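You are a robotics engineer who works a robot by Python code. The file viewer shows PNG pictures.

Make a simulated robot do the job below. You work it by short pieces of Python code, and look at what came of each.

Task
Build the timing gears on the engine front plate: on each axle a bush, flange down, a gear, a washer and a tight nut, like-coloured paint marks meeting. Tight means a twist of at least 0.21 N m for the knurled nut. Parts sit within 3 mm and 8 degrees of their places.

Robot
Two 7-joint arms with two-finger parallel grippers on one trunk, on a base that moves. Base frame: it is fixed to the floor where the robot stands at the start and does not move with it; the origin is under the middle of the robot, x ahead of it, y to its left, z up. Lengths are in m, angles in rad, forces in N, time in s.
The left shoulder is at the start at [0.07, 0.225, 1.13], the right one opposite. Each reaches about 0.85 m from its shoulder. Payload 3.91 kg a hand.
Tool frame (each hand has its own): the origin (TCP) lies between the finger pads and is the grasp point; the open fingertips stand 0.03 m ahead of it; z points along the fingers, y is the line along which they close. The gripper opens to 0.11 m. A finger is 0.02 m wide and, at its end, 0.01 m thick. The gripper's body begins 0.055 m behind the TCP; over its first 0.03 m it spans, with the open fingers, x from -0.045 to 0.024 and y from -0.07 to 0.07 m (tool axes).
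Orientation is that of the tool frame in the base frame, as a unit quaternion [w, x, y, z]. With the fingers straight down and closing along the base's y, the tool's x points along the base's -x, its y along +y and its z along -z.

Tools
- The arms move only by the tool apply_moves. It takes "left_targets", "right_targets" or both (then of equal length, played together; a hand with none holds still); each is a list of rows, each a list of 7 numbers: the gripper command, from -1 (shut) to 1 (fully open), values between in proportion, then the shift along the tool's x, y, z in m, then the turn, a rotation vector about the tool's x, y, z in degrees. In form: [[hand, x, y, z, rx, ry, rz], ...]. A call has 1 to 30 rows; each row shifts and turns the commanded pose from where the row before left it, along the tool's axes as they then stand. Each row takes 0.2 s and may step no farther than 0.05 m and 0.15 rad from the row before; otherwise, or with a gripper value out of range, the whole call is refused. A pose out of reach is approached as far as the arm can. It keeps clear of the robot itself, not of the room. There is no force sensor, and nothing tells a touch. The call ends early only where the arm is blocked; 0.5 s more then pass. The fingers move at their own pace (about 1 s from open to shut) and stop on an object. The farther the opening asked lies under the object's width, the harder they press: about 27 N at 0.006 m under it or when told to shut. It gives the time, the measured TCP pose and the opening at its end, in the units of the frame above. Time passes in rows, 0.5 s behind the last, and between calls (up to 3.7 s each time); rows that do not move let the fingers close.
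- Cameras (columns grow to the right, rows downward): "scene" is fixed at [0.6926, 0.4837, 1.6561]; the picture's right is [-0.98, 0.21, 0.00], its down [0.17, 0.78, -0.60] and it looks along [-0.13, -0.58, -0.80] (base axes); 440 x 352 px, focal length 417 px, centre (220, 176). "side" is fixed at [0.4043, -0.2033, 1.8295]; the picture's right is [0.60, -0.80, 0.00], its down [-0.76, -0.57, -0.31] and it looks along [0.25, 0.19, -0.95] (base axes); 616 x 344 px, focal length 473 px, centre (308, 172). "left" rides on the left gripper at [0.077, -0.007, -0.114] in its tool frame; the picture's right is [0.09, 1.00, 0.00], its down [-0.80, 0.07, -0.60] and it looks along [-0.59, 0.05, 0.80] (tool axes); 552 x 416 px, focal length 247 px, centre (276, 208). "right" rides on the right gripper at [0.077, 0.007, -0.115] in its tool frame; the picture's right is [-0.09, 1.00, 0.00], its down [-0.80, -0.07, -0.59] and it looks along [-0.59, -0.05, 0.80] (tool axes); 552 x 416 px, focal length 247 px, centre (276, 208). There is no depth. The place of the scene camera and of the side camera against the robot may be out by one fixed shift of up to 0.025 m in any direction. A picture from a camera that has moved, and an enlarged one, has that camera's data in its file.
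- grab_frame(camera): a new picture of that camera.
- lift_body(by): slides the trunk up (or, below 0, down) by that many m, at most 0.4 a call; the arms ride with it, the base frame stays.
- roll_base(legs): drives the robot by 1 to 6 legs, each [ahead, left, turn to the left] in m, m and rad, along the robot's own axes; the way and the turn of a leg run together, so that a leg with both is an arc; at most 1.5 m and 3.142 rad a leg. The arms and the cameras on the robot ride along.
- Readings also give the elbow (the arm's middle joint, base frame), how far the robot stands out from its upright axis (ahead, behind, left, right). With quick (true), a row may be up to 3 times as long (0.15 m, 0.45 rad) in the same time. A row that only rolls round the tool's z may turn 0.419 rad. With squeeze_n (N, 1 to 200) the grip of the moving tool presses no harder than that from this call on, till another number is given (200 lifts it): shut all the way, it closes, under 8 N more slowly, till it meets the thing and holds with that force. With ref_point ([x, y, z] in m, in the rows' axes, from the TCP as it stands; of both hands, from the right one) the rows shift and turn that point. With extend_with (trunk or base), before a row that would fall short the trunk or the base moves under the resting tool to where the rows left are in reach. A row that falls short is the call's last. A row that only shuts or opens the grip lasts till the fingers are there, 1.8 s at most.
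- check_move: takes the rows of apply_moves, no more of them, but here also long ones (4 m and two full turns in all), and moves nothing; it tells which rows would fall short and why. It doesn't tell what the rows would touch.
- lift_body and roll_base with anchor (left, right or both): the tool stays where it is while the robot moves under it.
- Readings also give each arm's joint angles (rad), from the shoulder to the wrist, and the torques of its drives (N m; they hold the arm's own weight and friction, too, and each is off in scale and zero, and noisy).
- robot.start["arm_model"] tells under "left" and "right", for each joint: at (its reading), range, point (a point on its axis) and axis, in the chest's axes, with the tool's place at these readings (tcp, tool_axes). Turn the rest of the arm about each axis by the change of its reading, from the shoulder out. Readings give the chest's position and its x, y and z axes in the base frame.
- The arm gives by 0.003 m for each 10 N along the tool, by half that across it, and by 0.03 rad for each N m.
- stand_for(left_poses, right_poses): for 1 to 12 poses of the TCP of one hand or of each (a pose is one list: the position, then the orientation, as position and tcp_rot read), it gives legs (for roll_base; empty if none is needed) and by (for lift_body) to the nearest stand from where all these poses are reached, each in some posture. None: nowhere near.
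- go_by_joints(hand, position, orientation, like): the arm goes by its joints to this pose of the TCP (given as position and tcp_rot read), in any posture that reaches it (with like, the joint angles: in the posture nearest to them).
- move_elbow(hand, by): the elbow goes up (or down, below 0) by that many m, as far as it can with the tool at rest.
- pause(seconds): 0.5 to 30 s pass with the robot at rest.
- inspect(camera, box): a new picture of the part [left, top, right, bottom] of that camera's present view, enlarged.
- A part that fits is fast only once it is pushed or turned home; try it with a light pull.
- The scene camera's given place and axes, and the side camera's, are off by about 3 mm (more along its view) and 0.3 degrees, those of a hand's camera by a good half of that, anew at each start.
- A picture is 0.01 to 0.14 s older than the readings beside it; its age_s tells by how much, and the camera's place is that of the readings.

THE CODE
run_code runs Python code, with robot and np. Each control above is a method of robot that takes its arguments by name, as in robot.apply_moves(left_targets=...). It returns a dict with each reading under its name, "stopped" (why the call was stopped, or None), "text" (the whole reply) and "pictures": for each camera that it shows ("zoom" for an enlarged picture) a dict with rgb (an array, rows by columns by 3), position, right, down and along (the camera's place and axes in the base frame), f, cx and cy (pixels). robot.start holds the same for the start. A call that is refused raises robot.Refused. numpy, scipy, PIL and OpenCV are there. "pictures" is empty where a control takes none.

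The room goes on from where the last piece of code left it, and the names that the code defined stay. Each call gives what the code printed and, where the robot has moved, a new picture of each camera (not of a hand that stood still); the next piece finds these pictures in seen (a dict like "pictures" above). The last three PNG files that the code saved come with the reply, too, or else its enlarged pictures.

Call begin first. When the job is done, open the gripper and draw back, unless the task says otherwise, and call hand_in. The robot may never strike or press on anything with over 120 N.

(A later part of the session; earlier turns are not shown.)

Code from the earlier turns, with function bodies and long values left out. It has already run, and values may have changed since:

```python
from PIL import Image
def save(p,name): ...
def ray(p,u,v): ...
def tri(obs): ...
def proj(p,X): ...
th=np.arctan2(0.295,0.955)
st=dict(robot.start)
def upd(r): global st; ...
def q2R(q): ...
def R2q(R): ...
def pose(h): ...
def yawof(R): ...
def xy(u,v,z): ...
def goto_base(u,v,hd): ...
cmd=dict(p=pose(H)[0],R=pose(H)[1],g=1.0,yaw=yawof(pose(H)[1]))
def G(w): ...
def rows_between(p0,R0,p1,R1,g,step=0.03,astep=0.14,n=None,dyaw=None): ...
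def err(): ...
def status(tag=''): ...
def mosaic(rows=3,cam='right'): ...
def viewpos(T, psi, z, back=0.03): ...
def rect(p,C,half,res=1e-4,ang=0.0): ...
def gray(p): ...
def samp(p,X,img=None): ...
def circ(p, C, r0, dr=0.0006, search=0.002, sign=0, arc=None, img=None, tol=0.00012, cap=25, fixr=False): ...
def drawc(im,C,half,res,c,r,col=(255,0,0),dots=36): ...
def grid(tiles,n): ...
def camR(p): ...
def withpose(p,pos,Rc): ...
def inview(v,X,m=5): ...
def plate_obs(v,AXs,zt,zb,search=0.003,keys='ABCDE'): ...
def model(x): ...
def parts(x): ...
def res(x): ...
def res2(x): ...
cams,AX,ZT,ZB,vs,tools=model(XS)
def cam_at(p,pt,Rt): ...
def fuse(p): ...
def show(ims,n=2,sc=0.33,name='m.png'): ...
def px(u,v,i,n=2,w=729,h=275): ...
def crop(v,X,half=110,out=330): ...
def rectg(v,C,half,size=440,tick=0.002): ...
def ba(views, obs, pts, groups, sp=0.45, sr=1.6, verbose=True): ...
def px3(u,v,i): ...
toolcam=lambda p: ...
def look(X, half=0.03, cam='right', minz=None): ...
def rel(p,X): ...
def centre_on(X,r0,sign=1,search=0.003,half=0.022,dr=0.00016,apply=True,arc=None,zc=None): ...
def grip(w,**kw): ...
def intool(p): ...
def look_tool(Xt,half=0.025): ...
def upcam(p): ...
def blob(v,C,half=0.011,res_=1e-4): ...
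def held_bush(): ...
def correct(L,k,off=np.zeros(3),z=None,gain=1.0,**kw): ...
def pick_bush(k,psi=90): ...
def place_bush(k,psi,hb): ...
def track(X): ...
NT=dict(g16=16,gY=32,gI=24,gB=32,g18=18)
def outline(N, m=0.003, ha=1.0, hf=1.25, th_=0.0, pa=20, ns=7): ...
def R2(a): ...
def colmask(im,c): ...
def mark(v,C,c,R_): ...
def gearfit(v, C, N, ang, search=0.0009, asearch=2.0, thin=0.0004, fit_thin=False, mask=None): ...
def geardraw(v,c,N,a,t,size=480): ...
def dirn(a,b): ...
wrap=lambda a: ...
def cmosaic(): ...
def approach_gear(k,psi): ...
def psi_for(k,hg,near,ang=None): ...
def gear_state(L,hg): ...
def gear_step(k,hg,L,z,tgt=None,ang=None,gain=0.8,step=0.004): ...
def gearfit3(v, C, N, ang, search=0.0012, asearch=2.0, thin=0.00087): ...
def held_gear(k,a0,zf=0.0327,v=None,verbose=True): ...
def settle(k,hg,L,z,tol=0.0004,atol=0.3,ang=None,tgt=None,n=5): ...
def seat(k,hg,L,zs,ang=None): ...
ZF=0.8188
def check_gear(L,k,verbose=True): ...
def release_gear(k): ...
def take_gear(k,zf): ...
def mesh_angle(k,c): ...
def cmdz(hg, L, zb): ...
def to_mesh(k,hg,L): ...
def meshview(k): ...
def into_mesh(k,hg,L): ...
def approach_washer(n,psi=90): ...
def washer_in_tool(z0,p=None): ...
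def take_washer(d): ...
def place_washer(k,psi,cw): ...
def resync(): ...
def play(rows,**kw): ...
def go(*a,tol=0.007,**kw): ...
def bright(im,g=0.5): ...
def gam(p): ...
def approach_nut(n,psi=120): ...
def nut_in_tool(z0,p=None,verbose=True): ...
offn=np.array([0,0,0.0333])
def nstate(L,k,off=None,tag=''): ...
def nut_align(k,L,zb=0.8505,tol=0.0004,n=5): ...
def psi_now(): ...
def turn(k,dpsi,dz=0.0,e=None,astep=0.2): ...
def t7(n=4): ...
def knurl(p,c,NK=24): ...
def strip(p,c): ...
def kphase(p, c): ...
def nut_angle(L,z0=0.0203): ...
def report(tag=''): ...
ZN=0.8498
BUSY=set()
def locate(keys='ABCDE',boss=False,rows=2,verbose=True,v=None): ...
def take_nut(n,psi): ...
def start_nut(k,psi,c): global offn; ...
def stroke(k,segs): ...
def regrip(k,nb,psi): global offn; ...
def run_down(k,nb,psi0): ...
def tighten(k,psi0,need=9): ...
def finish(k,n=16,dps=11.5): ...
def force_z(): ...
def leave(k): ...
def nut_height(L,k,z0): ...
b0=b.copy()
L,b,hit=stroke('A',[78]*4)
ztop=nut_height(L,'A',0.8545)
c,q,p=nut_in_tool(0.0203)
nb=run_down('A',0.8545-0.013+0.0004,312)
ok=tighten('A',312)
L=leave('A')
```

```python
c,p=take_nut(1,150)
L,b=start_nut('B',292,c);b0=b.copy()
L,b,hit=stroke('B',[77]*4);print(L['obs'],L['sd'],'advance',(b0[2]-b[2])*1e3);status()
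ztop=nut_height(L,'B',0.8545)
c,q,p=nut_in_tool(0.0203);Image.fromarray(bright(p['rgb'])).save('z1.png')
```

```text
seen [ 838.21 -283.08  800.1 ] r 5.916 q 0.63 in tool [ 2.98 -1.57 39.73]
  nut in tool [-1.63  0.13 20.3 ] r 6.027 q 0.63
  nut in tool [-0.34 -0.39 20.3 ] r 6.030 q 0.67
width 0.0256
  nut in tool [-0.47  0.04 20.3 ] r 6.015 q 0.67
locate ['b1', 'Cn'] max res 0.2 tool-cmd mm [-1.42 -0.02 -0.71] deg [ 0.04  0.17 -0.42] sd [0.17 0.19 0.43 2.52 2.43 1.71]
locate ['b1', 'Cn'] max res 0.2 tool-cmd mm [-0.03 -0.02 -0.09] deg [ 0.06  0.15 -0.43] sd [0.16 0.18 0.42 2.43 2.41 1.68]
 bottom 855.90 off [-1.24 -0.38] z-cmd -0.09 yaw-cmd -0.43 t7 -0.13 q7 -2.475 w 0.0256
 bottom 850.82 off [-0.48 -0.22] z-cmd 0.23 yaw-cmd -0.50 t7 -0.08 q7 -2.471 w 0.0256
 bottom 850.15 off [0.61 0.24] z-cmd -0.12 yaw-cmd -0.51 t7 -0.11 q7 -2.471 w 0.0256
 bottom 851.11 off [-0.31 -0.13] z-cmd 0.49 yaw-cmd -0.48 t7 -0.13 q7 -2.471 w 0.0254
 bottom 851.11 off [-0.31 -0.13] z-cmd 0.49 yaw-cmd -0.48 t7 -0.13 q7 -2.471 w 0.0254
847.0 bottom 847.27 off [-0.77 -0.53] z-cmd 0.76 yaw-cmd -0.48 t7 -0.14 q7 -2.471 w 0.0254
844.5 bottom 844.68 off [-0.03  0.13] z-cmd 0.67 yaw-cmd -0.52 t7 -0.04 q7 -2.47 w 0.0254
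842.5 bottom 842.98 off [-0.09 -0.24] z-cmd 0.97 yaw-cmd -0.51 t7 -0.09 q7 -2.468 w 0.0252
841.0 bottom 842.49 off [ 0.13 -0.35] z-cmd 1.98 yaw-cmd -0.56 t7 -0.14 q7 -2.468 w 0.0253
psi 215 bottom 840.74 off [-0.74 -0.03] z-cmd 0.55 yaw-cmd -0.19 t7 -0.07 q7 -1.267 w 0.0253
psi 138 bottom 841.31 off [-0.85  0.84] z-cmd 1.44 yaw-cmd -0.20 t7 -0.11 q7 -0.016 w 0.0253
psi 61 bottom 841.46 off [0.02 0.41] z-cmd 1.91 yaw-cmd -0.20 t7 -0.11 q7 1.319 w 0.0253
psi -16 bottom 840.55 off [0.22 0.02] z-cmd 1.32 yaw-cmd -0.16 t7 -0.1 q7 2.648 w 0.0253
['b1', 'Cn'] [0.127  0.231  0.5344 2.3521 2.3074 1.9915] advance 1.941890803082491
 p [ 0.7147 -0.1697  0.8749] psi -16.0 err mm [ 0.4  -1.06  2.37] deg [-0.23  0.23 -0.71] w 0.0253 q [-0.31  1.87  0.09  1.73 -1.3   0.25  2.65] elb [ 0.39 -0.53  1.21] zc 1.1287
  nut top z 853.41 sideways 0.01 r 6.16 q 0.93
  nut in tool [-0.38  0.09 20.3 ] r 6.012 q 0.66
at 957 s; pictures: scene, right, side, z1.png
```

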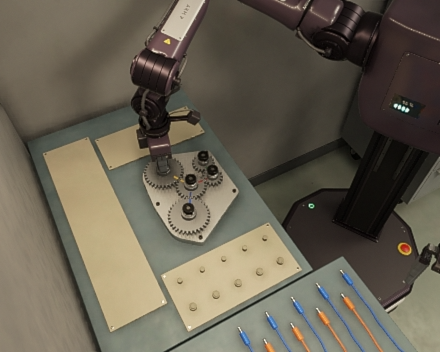

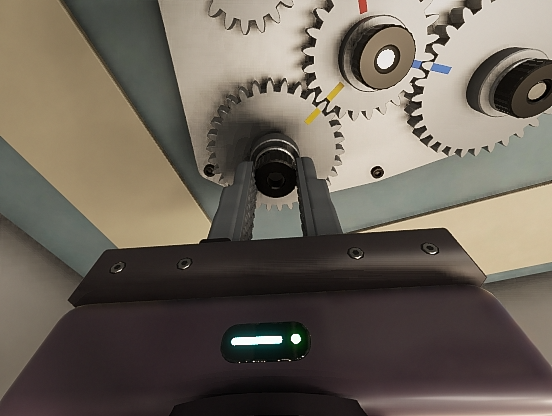

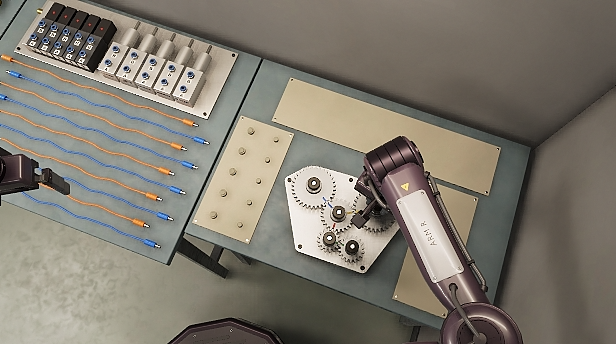

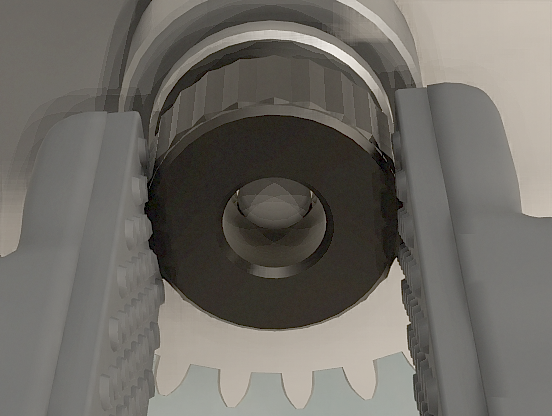

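```python
nb=run_down('B',0.8545-0.013+0.0004,296);print(nb)
ok=tighten('B',296);print(ok);finish('B')
L=leave('B');nut_height(L,'B',ZN);show([L],1,0.6)
```

```text
regrip (33.2, drift [-0.9 -0.7  1.3], 2 marks) bottom 841.90 off [-0.34 -0.14] z-cmd 0.38 yaw-cmd -0.58 t7 -0.17 q7 -2.491 w 0.026
  end of stroke, expect 840.60; bottom 840.53 off [-0.22 -0.1 ] z-cmd 0.31 yaw-cmd -0.30 t7 -0.14 q7 2.656 w 0.0259
regrip (33.6, drift [-0.1  0.9  2.3], 1 marks) bottom 840.60 off [ 0.31 -0.32] z-cmd 0.07 yaw-cmd -0.33 t7 -0.16 q7 -2.508 w 0.0259
  end of stroke, expect 839.30; bottom 839.30 off [-0.07 -0.17] z-cmd 0.07 yaw-cmd -0.29 t7 -0.13 q7 2.655 w 0.0259
regrip (33.6, drift [0.1 0.2 0.9], 2 marks) bottom 839.30 off [-0.81  0.73] z-cmd 0.72 yaw-cmd -0.65 t7 -0.16 q7 -2.496 w 0.0255
  end of stroke, expect 838.00; bottom 837.90 off [-1.05  0.  ] z-cmd 0.62 yaw-cmd -0.43 t7 -0.07 q7 2.662 w 0.0255
regrip (33.1, drift [ 0.4 -0.3  2.5], 2 marks) bottom 838.00 off [-0.04 -0.4 ] z-cmd -0.69 yaw-cmd -0.76 t7 -0.15 q7 -2.505 w 0.0261
  torque 0.17 at nb 836.70 psi -16
0.8367000000000006
regrip (32.8, drift [0.7 0.4 0.6], 1 marks) bottom 837.20 off [ 0.75 -0.4 ] z-cmd 0.56 yaw-cmd -0.39 t7 -0.1 q7 -2.498 w 0.0254
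base -0.104 advance,torque: [(0.6, 0.21), (-0.4, 0.15), (0.9, 0.17), (-0.2, 0.04), (0.9, 0.23), (0.3, 0.23), (0.1, 0.21), (7.5, 0.08), (7.0, 0.07), (9.1, 0.08), (0.3, 0.23), (-0.0, 0.15), (0.4, 0.14), (-0.8, 0.14), (1.3, 0.17), (0.4, 0.17), (0.4, 0.18), (0.1, 0.08), (0.3, 0.14)]
nut advanced 28 deg, slid steps 9, top torque 0.23
 bottom 837.40 off [0.87 0.27] z-cmd 0.76 yaw-cmd -0.21 t7 0.01 q7 -0.565 w 0.0259
True
[(0.4, 0.23), (0.3, 0.08), (0.3, 0.15), (0.9, 0.17), (-0.4, 0.08), (1.0, 0.26), (0.1, 0.14), (-0.3, 0.12), (0.5, 0.15), (0.5, 0.1), (0.4, 0.15), (-0.0, 0.02), (-0.4, 0.12), (1.8, 0.26), (8.1, 0.17), (-0.4, 0.1)]
nut advanced 13 deg, top torque 0.26 nut in tool [-0.23  0.03 20.3 ]
locate ['b1', 'An', 'Bn', 'Cn'] max res 0.6 tool-cmd mm [-0.28 -0.05  1.16] deg [-0.03  0.05 -0.48] sd [0.15 0.14 0.24 1.62 1.71 0.9 ]
  nut top z 850.27 sideways 0.28 r 5.91 q 0.64
at 1052 s; pictures: scene, right, side, m.png
```

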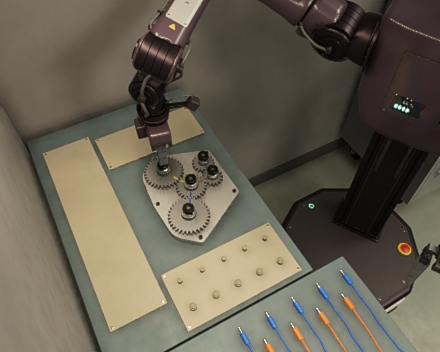

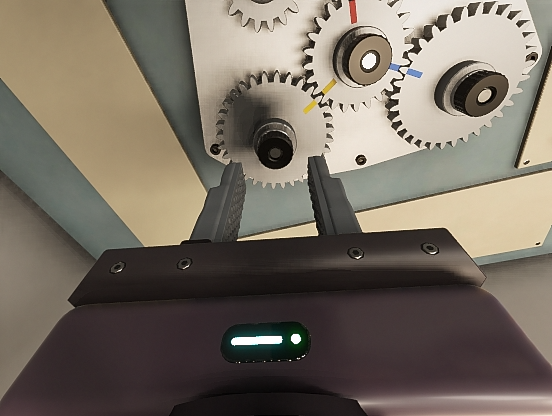

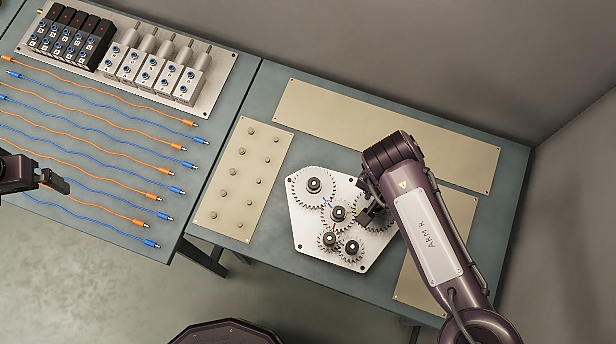

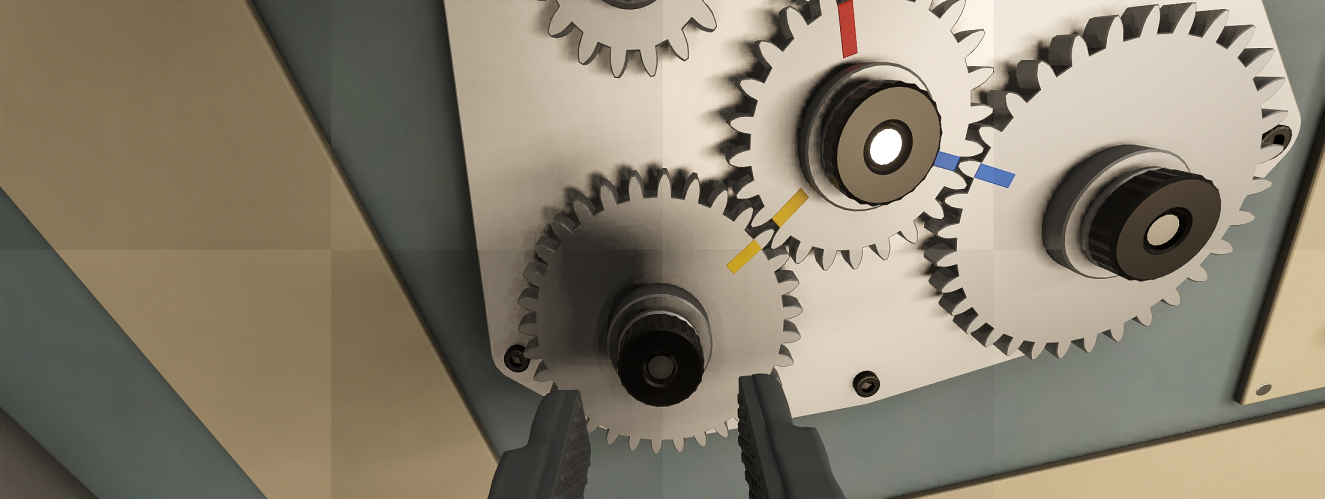

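```python
def recheck(k,psi,n=26):
    global offn
    BUSY.clear()
    go(np.r_[cmd['p'][:2],0.91],verbose=False)
    go(np.r_[AX[k],0.91],psi=psi,w=0.038,verbose=False)
    go(np.r_[AX[k],0.89],verbose=False);L=locate(verbose=False)
    e=AX[k]-L['tool'][0][:2];assert np.linalg.norm(e)<0.004 and len(L['obs'])>=2,(e,L['obs'])
    go(np.r_[cmd['p'][:2]+0.8*e,cmd['p'][2]+0.8705-L['tool'][0][2]],step=0.007,verbose=False)
    L,b=regrip(k,0.8372,psi)
    c,q,p=nut_in_tool(0.0203,verbose=False);a0=(kphase(p,c)[0]+np.degrees(cmd['yaw']))%7.5;log=[]
    for i in range(n):
        go(psi=psi_now()-4,verbose=False);tq=st['right_joint torques'][6]+0.11
        c,q,p=nut_in_tool(0.0203,verbose=False);a=(kphase(p,c)[0]+np.degrees(cmd['yaw']))%7.5
        adv=(a0-a+2.5)%7.5-2.5;a0=a;log.append((round(float(adv),1),round(tq,2)))
    print(k,log);print(k,'advanced %.0f deg of %d; top torques'%(sum(l[0] for l in log),4*n),sorted([l[1] for l in log])[-4:])
    return leave(k)
for kx,ps_ in [('B',110),('C',170),('E',260)]: L=recheck(kx,ps_)
show([L],1,0.5)
```

```text
regrip (33.5, drift [ 0.4 -0.3 -1.1], 1 marks) bottom 837.20 off [ 0.37 -0.46] z-cmd -0.73 yaw-cmd -0.40 t7 -0.13 q7 0.642 w 0.0256
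B [(2.5, 0.11), (-0.3, 0.22), (1.5, 0.22), (-1.3, 0.2), (0.6, 0.15), (1.7, 0.11), (-1.8, 0.04), (-0.6, 0.04), (1.6, 0.14), (0.9, 0.21), (-0.1, 0.21), (-0.0, 0.16), (1.3, 0.16), (-0.2, 0.13), (-0.7, 0.12), (-0.0, 0.03), (1.0, 0.15), (0.8, 0.23), (-0.4, 0.21), (1.1, 0.23), (-0.2, 0.12), (-0.5, 0.13), (1.1, 0.08), (-2.0, -0.01), (1.4, 0.22), (0.2, 0.27)]
B advanced 8 deg of 104; top torques [0.22, 0.23, 0.23, 0.27]
locate ['An', 'Bn', 'Cn'] max res 0.2 tool-cmd mm [ 0.16  0.02 -1.38] deg [ 0.01  0.14 -0.58] sd [0.2  0.14 0.29 1.78 2.38 1.11]
regrip (33.3, drift [0.4 0.7 0.3], 3 marks) bottom 837.20 off [0.18 0.03] z-cmd 0.19 yaw-cmd -0.59 t7 -0.09 q7 -0.161 w 0.0253
C [(1.2, 0.26), (0.4, 0.2), (-0.1, 0.2), (0.4, 0.14), (-0.1, 0.13), (-0.0, 0.1), (-0.3, 0.03), (1.4, 0.16), (0.3, 0.17), (1.0, 0.23), (0.0, 0.17), (1.1, 0.16), (0.0, 0.11), (-0.3, 0.11), (0.9, 0.08), (-0.8, 0.09), (0.7, 0.19), (0.2, 0.24), (0.8, 0.21), (-0.6, 0.17), (0.3, 0.11), (-0.3, 0.1), (-0.1, 0.05), (0.5, 0.12), (0.5, 0.17), (0.5, 0.16)]
C advanced 8 deg of 104; top torques [0.21, 0.23, 0.24, 0.26]
locate ['b1', 'b3', 'Bn', 'Cn', 'Dn', 'En'] max res 0.5 tool-cmd mm [-0.22  1.16  1.17] deg [-0.07  0.18 -0.59] sd [0.11 0.11 0.13 1.48 1.18 0.63]
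regrip (33.4, drift [ 0.7 -0.4 -0.3], 4 marks) bottom 837.20 off [-0.05  0.17] z-cmd -0.26 yaw-cmd -0.64 t7 -0.08 q7 -1.815 w 0.0252
E [(1.5, 0.24), (0.3, 0.2), (1.1, 0.18), (-0.4, 0.14), (-0.1, 0.14), (-0.2, 0.03), (-0.3, 0.07), (0.5, 0.14), (0.8, 0.24), (0.2, 0.24), (1.1, 0.22), (-0.5, 0.16), (0.4, 0.15), (0.4, 0.11), (-1.2, -0.02), (1.3, 0.12), (0.4, 0.22), (1.0, 0.18), (-0.2, 0.15), (0.8, 0.2), (0.4, 0.1), (0.9, 0.08), (-1.8, -0.04), (1.3, 0.13), (0.7, 0.24), (0.2, 0.21)]
E advanced 9 deg of 104; top torques [0.24, 0.24, 0.24, 0.24]
locate ['b4', 'An', 'Cn', 'En'] max res 0.4 tool-cmd mm [-0.19  0.4  -0.91] deg [ 0.02  0.06 -0.46] sd [0.19 0.14 0.18 1.43 2.06 0.88]
at 1125 s; pictures: scene, right, side, m.png
```

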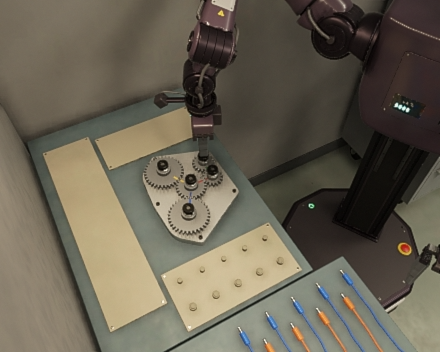

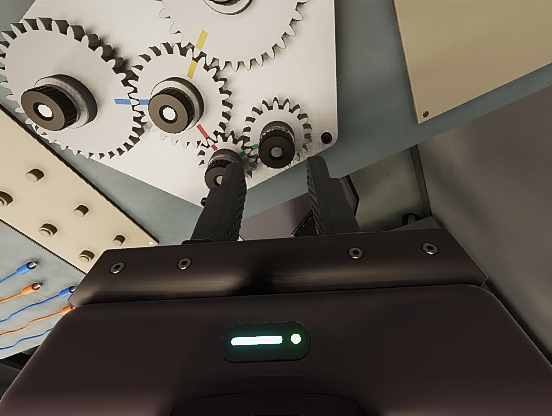

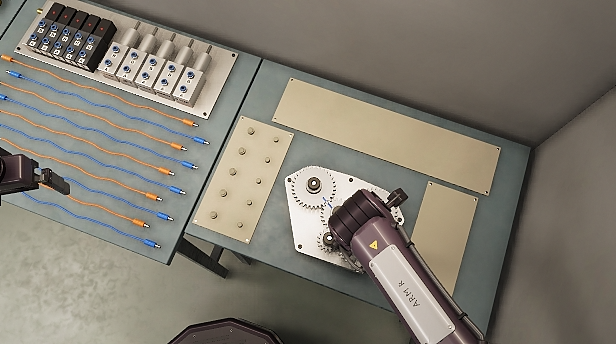

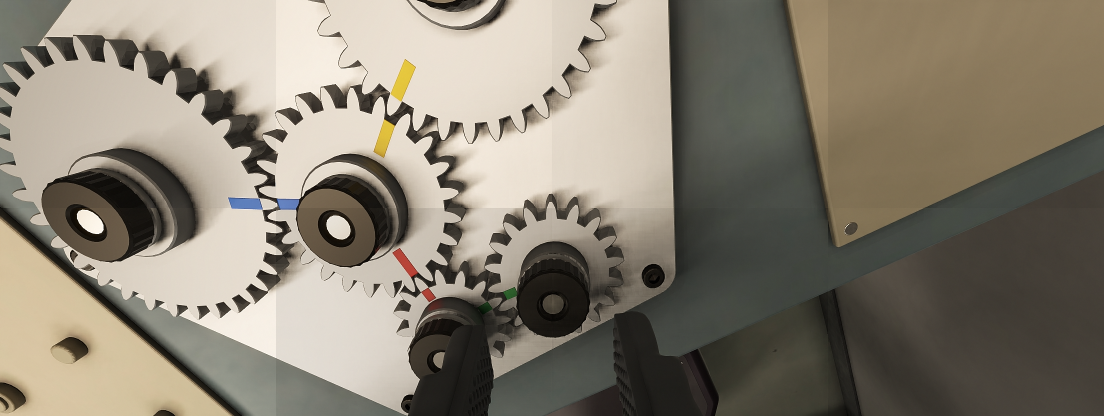

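```python
for kx,ps_ in [('D',190),('A',130)]: L=recheck(kx,ps_)
go(np.r_[cmd['p'][:2],0.93],w=0.11,verbose=False)
PV=[]
for psi,T in [(20,xy(0.575,-0.30,0)),(100,xy(0.59,-0.30,0)),(180,xy(0.59,-0.30,0)),(270,xy(0.585,-0.30,0))]:
    go(viewpos(T,psi,0.96,0.035),psi=psi,verbose=False);PV.append(locate())
for kx in 'ABCDE':
    o=[]
    for L in PV:
        X=np.r_[AX[kx],ZN]
        if inview(L,X,40):
            f=circ(L,X,0.00615,dr=0.0,search=0.0015,img=gam(L))
            if f and f[2]>0.7 and abs(f[1]-0.00615)<0.00012: o.append((L,*proj(L,f[0])))
    if len(o)>1:
        X,e=tri(o);print('nut',kx,np.round((X[:2]-AX[kx])*1e3,2),round(X[2]*1e3,1),len(o))
for L in (PV[0],PV[2]):
    for kk in NT: check_gear(L,kk)
Image.fromarray(np.hstack([rect(L,xy(0.59,-0.30,ZF),0.135,3.6e-4,th-np.pi/2) for L in (PV[0],PV[2])])).save('m.png')
```

```text
regrip (33.6, drift [ 1.5 -0.4  0.2], 3 marks) bottom 837.20 off [-0.2  -0.05] z-cmd -0.01 yaw-cmd -0.62 t7 -0.12 q7 -0.499 w 0.0256
D [(1.1, 0.17), (0.2, 0.27), (1.1, 0.18), (-0.3, 0.18), (0.3, 0.11), (-0.2, 0.09), (-0.2, 0.05), (0.4, 0.08), (1.7, 0.2), (0.3, 0.17), (-0.8, 0.15), (0.4, 0.16), (1.4, 0.13), (-0.9, 0.12), (0.9, -0.01), (-0.4, 0.15), (0.7, 0.21), (0.3, 0.19), (0.4, 0.2), (-0.5, 0.11), (0.5, 0.1), (-0.3, 0.1), (0.9, 0.06), (0.0, 0.12), (0.1, 0.19), (1.2, 0.24)]
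D advanced 8 deg of 104; top torques [0.2, 0.21, 0.24, 0.27]
locate ['b1', 'Bn', 'Cn', 'Dn', 'En'] max res 0.3 tool-cmd mm [-0.94  0.08 -0.34] deg [ 0.04  0.04 -0.64] sd [0.11 0.13 0.22 1.61 1.43 0.76]
regrip (33.5, drift [ 1.  -0.2  0.1], 2 marks) bottom 837.20 off [-0.03  0.04] z-cmd -0.06 yaw-cmd -0.64 t7 -0.11 q7 0.6 w 0.0258
A [(1.2, 0.17), (1.2, 0.09), (-1.4, 0.06), (0.2, 0.09), (1.5, 0.19), (-0.5, 0.26), (0.7, 0.18), (-0.5, 0.15), (0.6, 0.18), (0.1, 0.07), (0.0, 0.08), (0.4, 0.1), (1.1, 0.18), (-0.4, 0.19), (-0.2, 0.19), (1.1, 0.14), (0.5, 0.11), (-0.3, 0.07), (0.6, 0.07), (-1.1, 0.11), (0.9, 0.18), (0.5, 0.25), (0.2, 0.23), (0.0, 0.18), (1.9, 0.08), (-1.6, 0.04)]
A advanced 7 deg of 104; top torques [0.19, 0.23, 0.25, 0.26]
locate ['b1', 'An', 'Bn', 'Cn'] max res 0.4 tool-cmd mm [-0.09  0.2  -0.06] deg [ 0.17  0.12 -0.64] sd [0.14 0.14 0.23 1.69 1.66 0.87]
locate ['b1', 'An', 'Bn', 'Cn', 'Dn'] max res 0.5 tool-cmd mm [-1.16 -0.43 -0.18] deg [-0.03 -0.02 -0.71] sd [0.23 0.22 0.24 1.78 1.96 0.91]
locate ['b1', 'b3', 'An', 'Cn', 'Dn', 'En'] max res 0.7 tool-cmd mm [-1.03  0.14  0.12] deg [ 0.16 -0.07 -0.36] sd [0.21 0.23 0.19 1.79 1.49 0.77]
locate ['b3', 'b4', 'An', 'Bn', 'Cn'] max res 0.2 tool-cmd mm [-1.51  0.56  0.22] deg [ 0.1   0.15 -0.55] sd [0.19 0.23 0.17 1.61 1.46 0.65]
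locate ['b1', 'b4', 'Bn', 'Cn', 'Dn'] max res 0.4 tool-cmd mm [-1.69  0.27 -0.33] deg [-0.15  0.   -0.57] sd [0.22 0.21 0.23 1.6  1.63 0.9 ]
nut A [-0.01  0.01] 849.7 3
nut B [-0.  0.] 849.9 3
nut C [0.02 0.01] 849.9 4
nut D [ 0.03 -0.  ] 849.9 3
on plate g16 off mm [0.75 0.15] angle off 0.51 q 0.38
on plate gY off mm [-0.27 -0.53] angle off -3.32 q 0.48
on plate gI off mm [0.17 0.89] angle off 1.44 q 0.49
on plate gB off mm [0.24 0.17] angle off -2.00 q 0.44
on plate g18 off mm [-0.11 -1.04] angle off -4.57 q 0.29
on plate g16 off mm [0.97 0.08] angle off 0.81 q 0.36
on plate gY off mm [-0.03 -0.61] angle off -3.26 q 0.26
on plate gI off mm [0.28 0.93] angle off 1.54 q 0.35
on plate gB off mm [0.43 0.21] angle off -1.56 q 0.31
on plate g18 off mm [-0.07 -0.77] angle off -4.40 q 0.48
at 1176 s; pictures: scene, right, side, m.png
```

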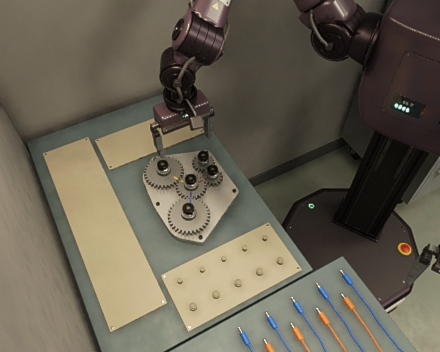

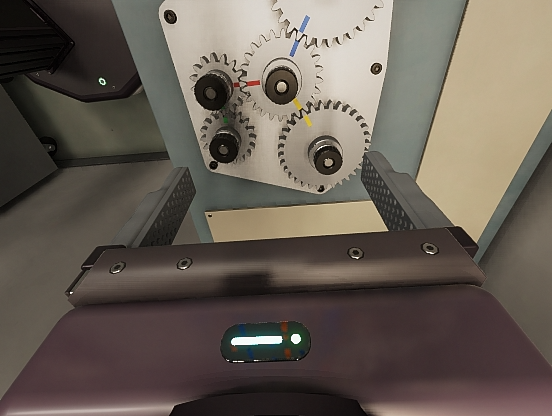

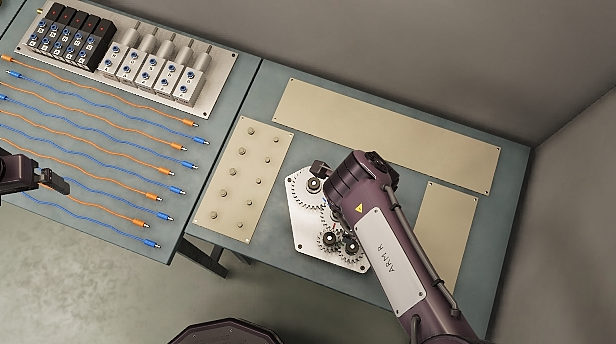

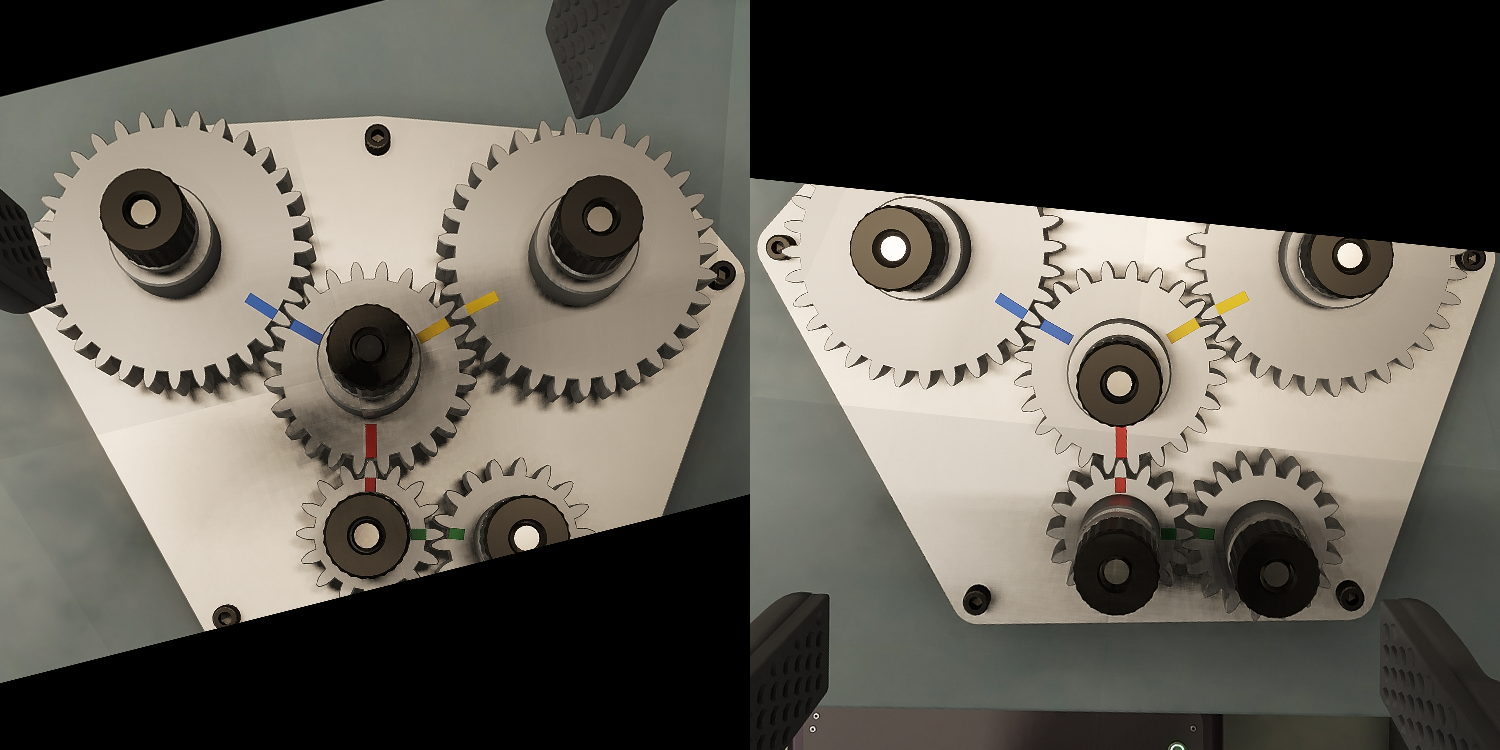

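```python
go(xy(0.56,-0.24,1.0),psi=190,verbose=False)
go(xy(0.44,-0.14,1.05),psi=180)
upd(robot.pause(seconds=2))
save(robot.inspect(camera="scene",box=[130,135,260,250])['pictures']['zoom'],'z1.png')
print(st['right_gripper_width'],st['left_gripper_width'])
```

```text
p [ 0.4624 -0.0006  1.0507] psi 180.0 err mm [0.68 3.3  0.7 ] deg [-0.03  0.23 -0.61] w 0.1098 q [-0.22  2.41  0.74  2.29 -1.16  0.82  0.29] elb [ 0.37 -0.43  1.35] zc 1.1289
0.1098 0.1101
at 1183 s; pictures: scene, right, side, z1.png
```

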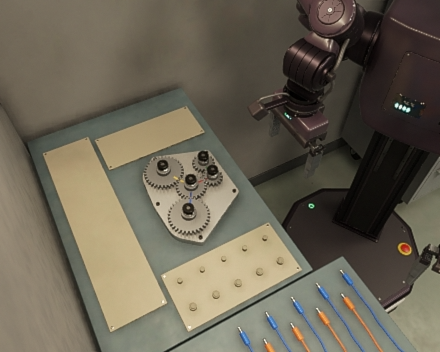

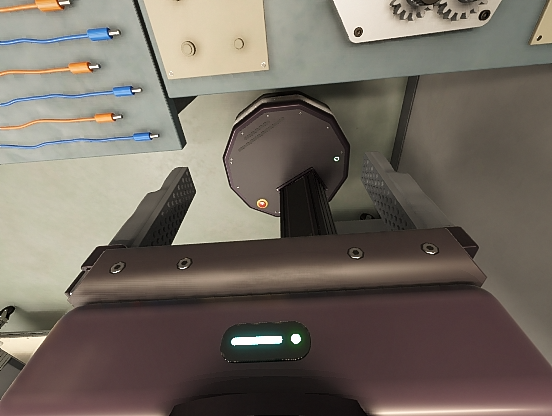

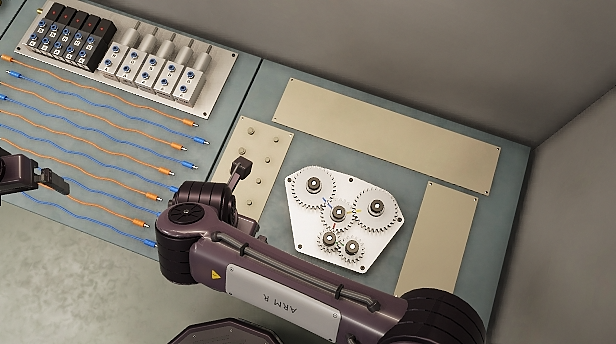

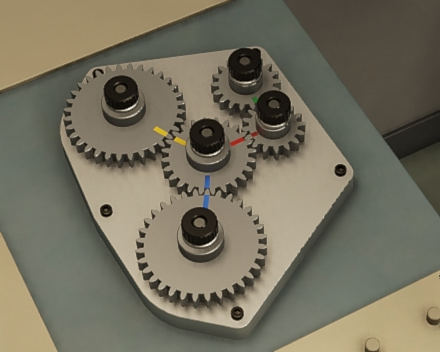

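Request:
hand_in()

```text
Handed in.
```

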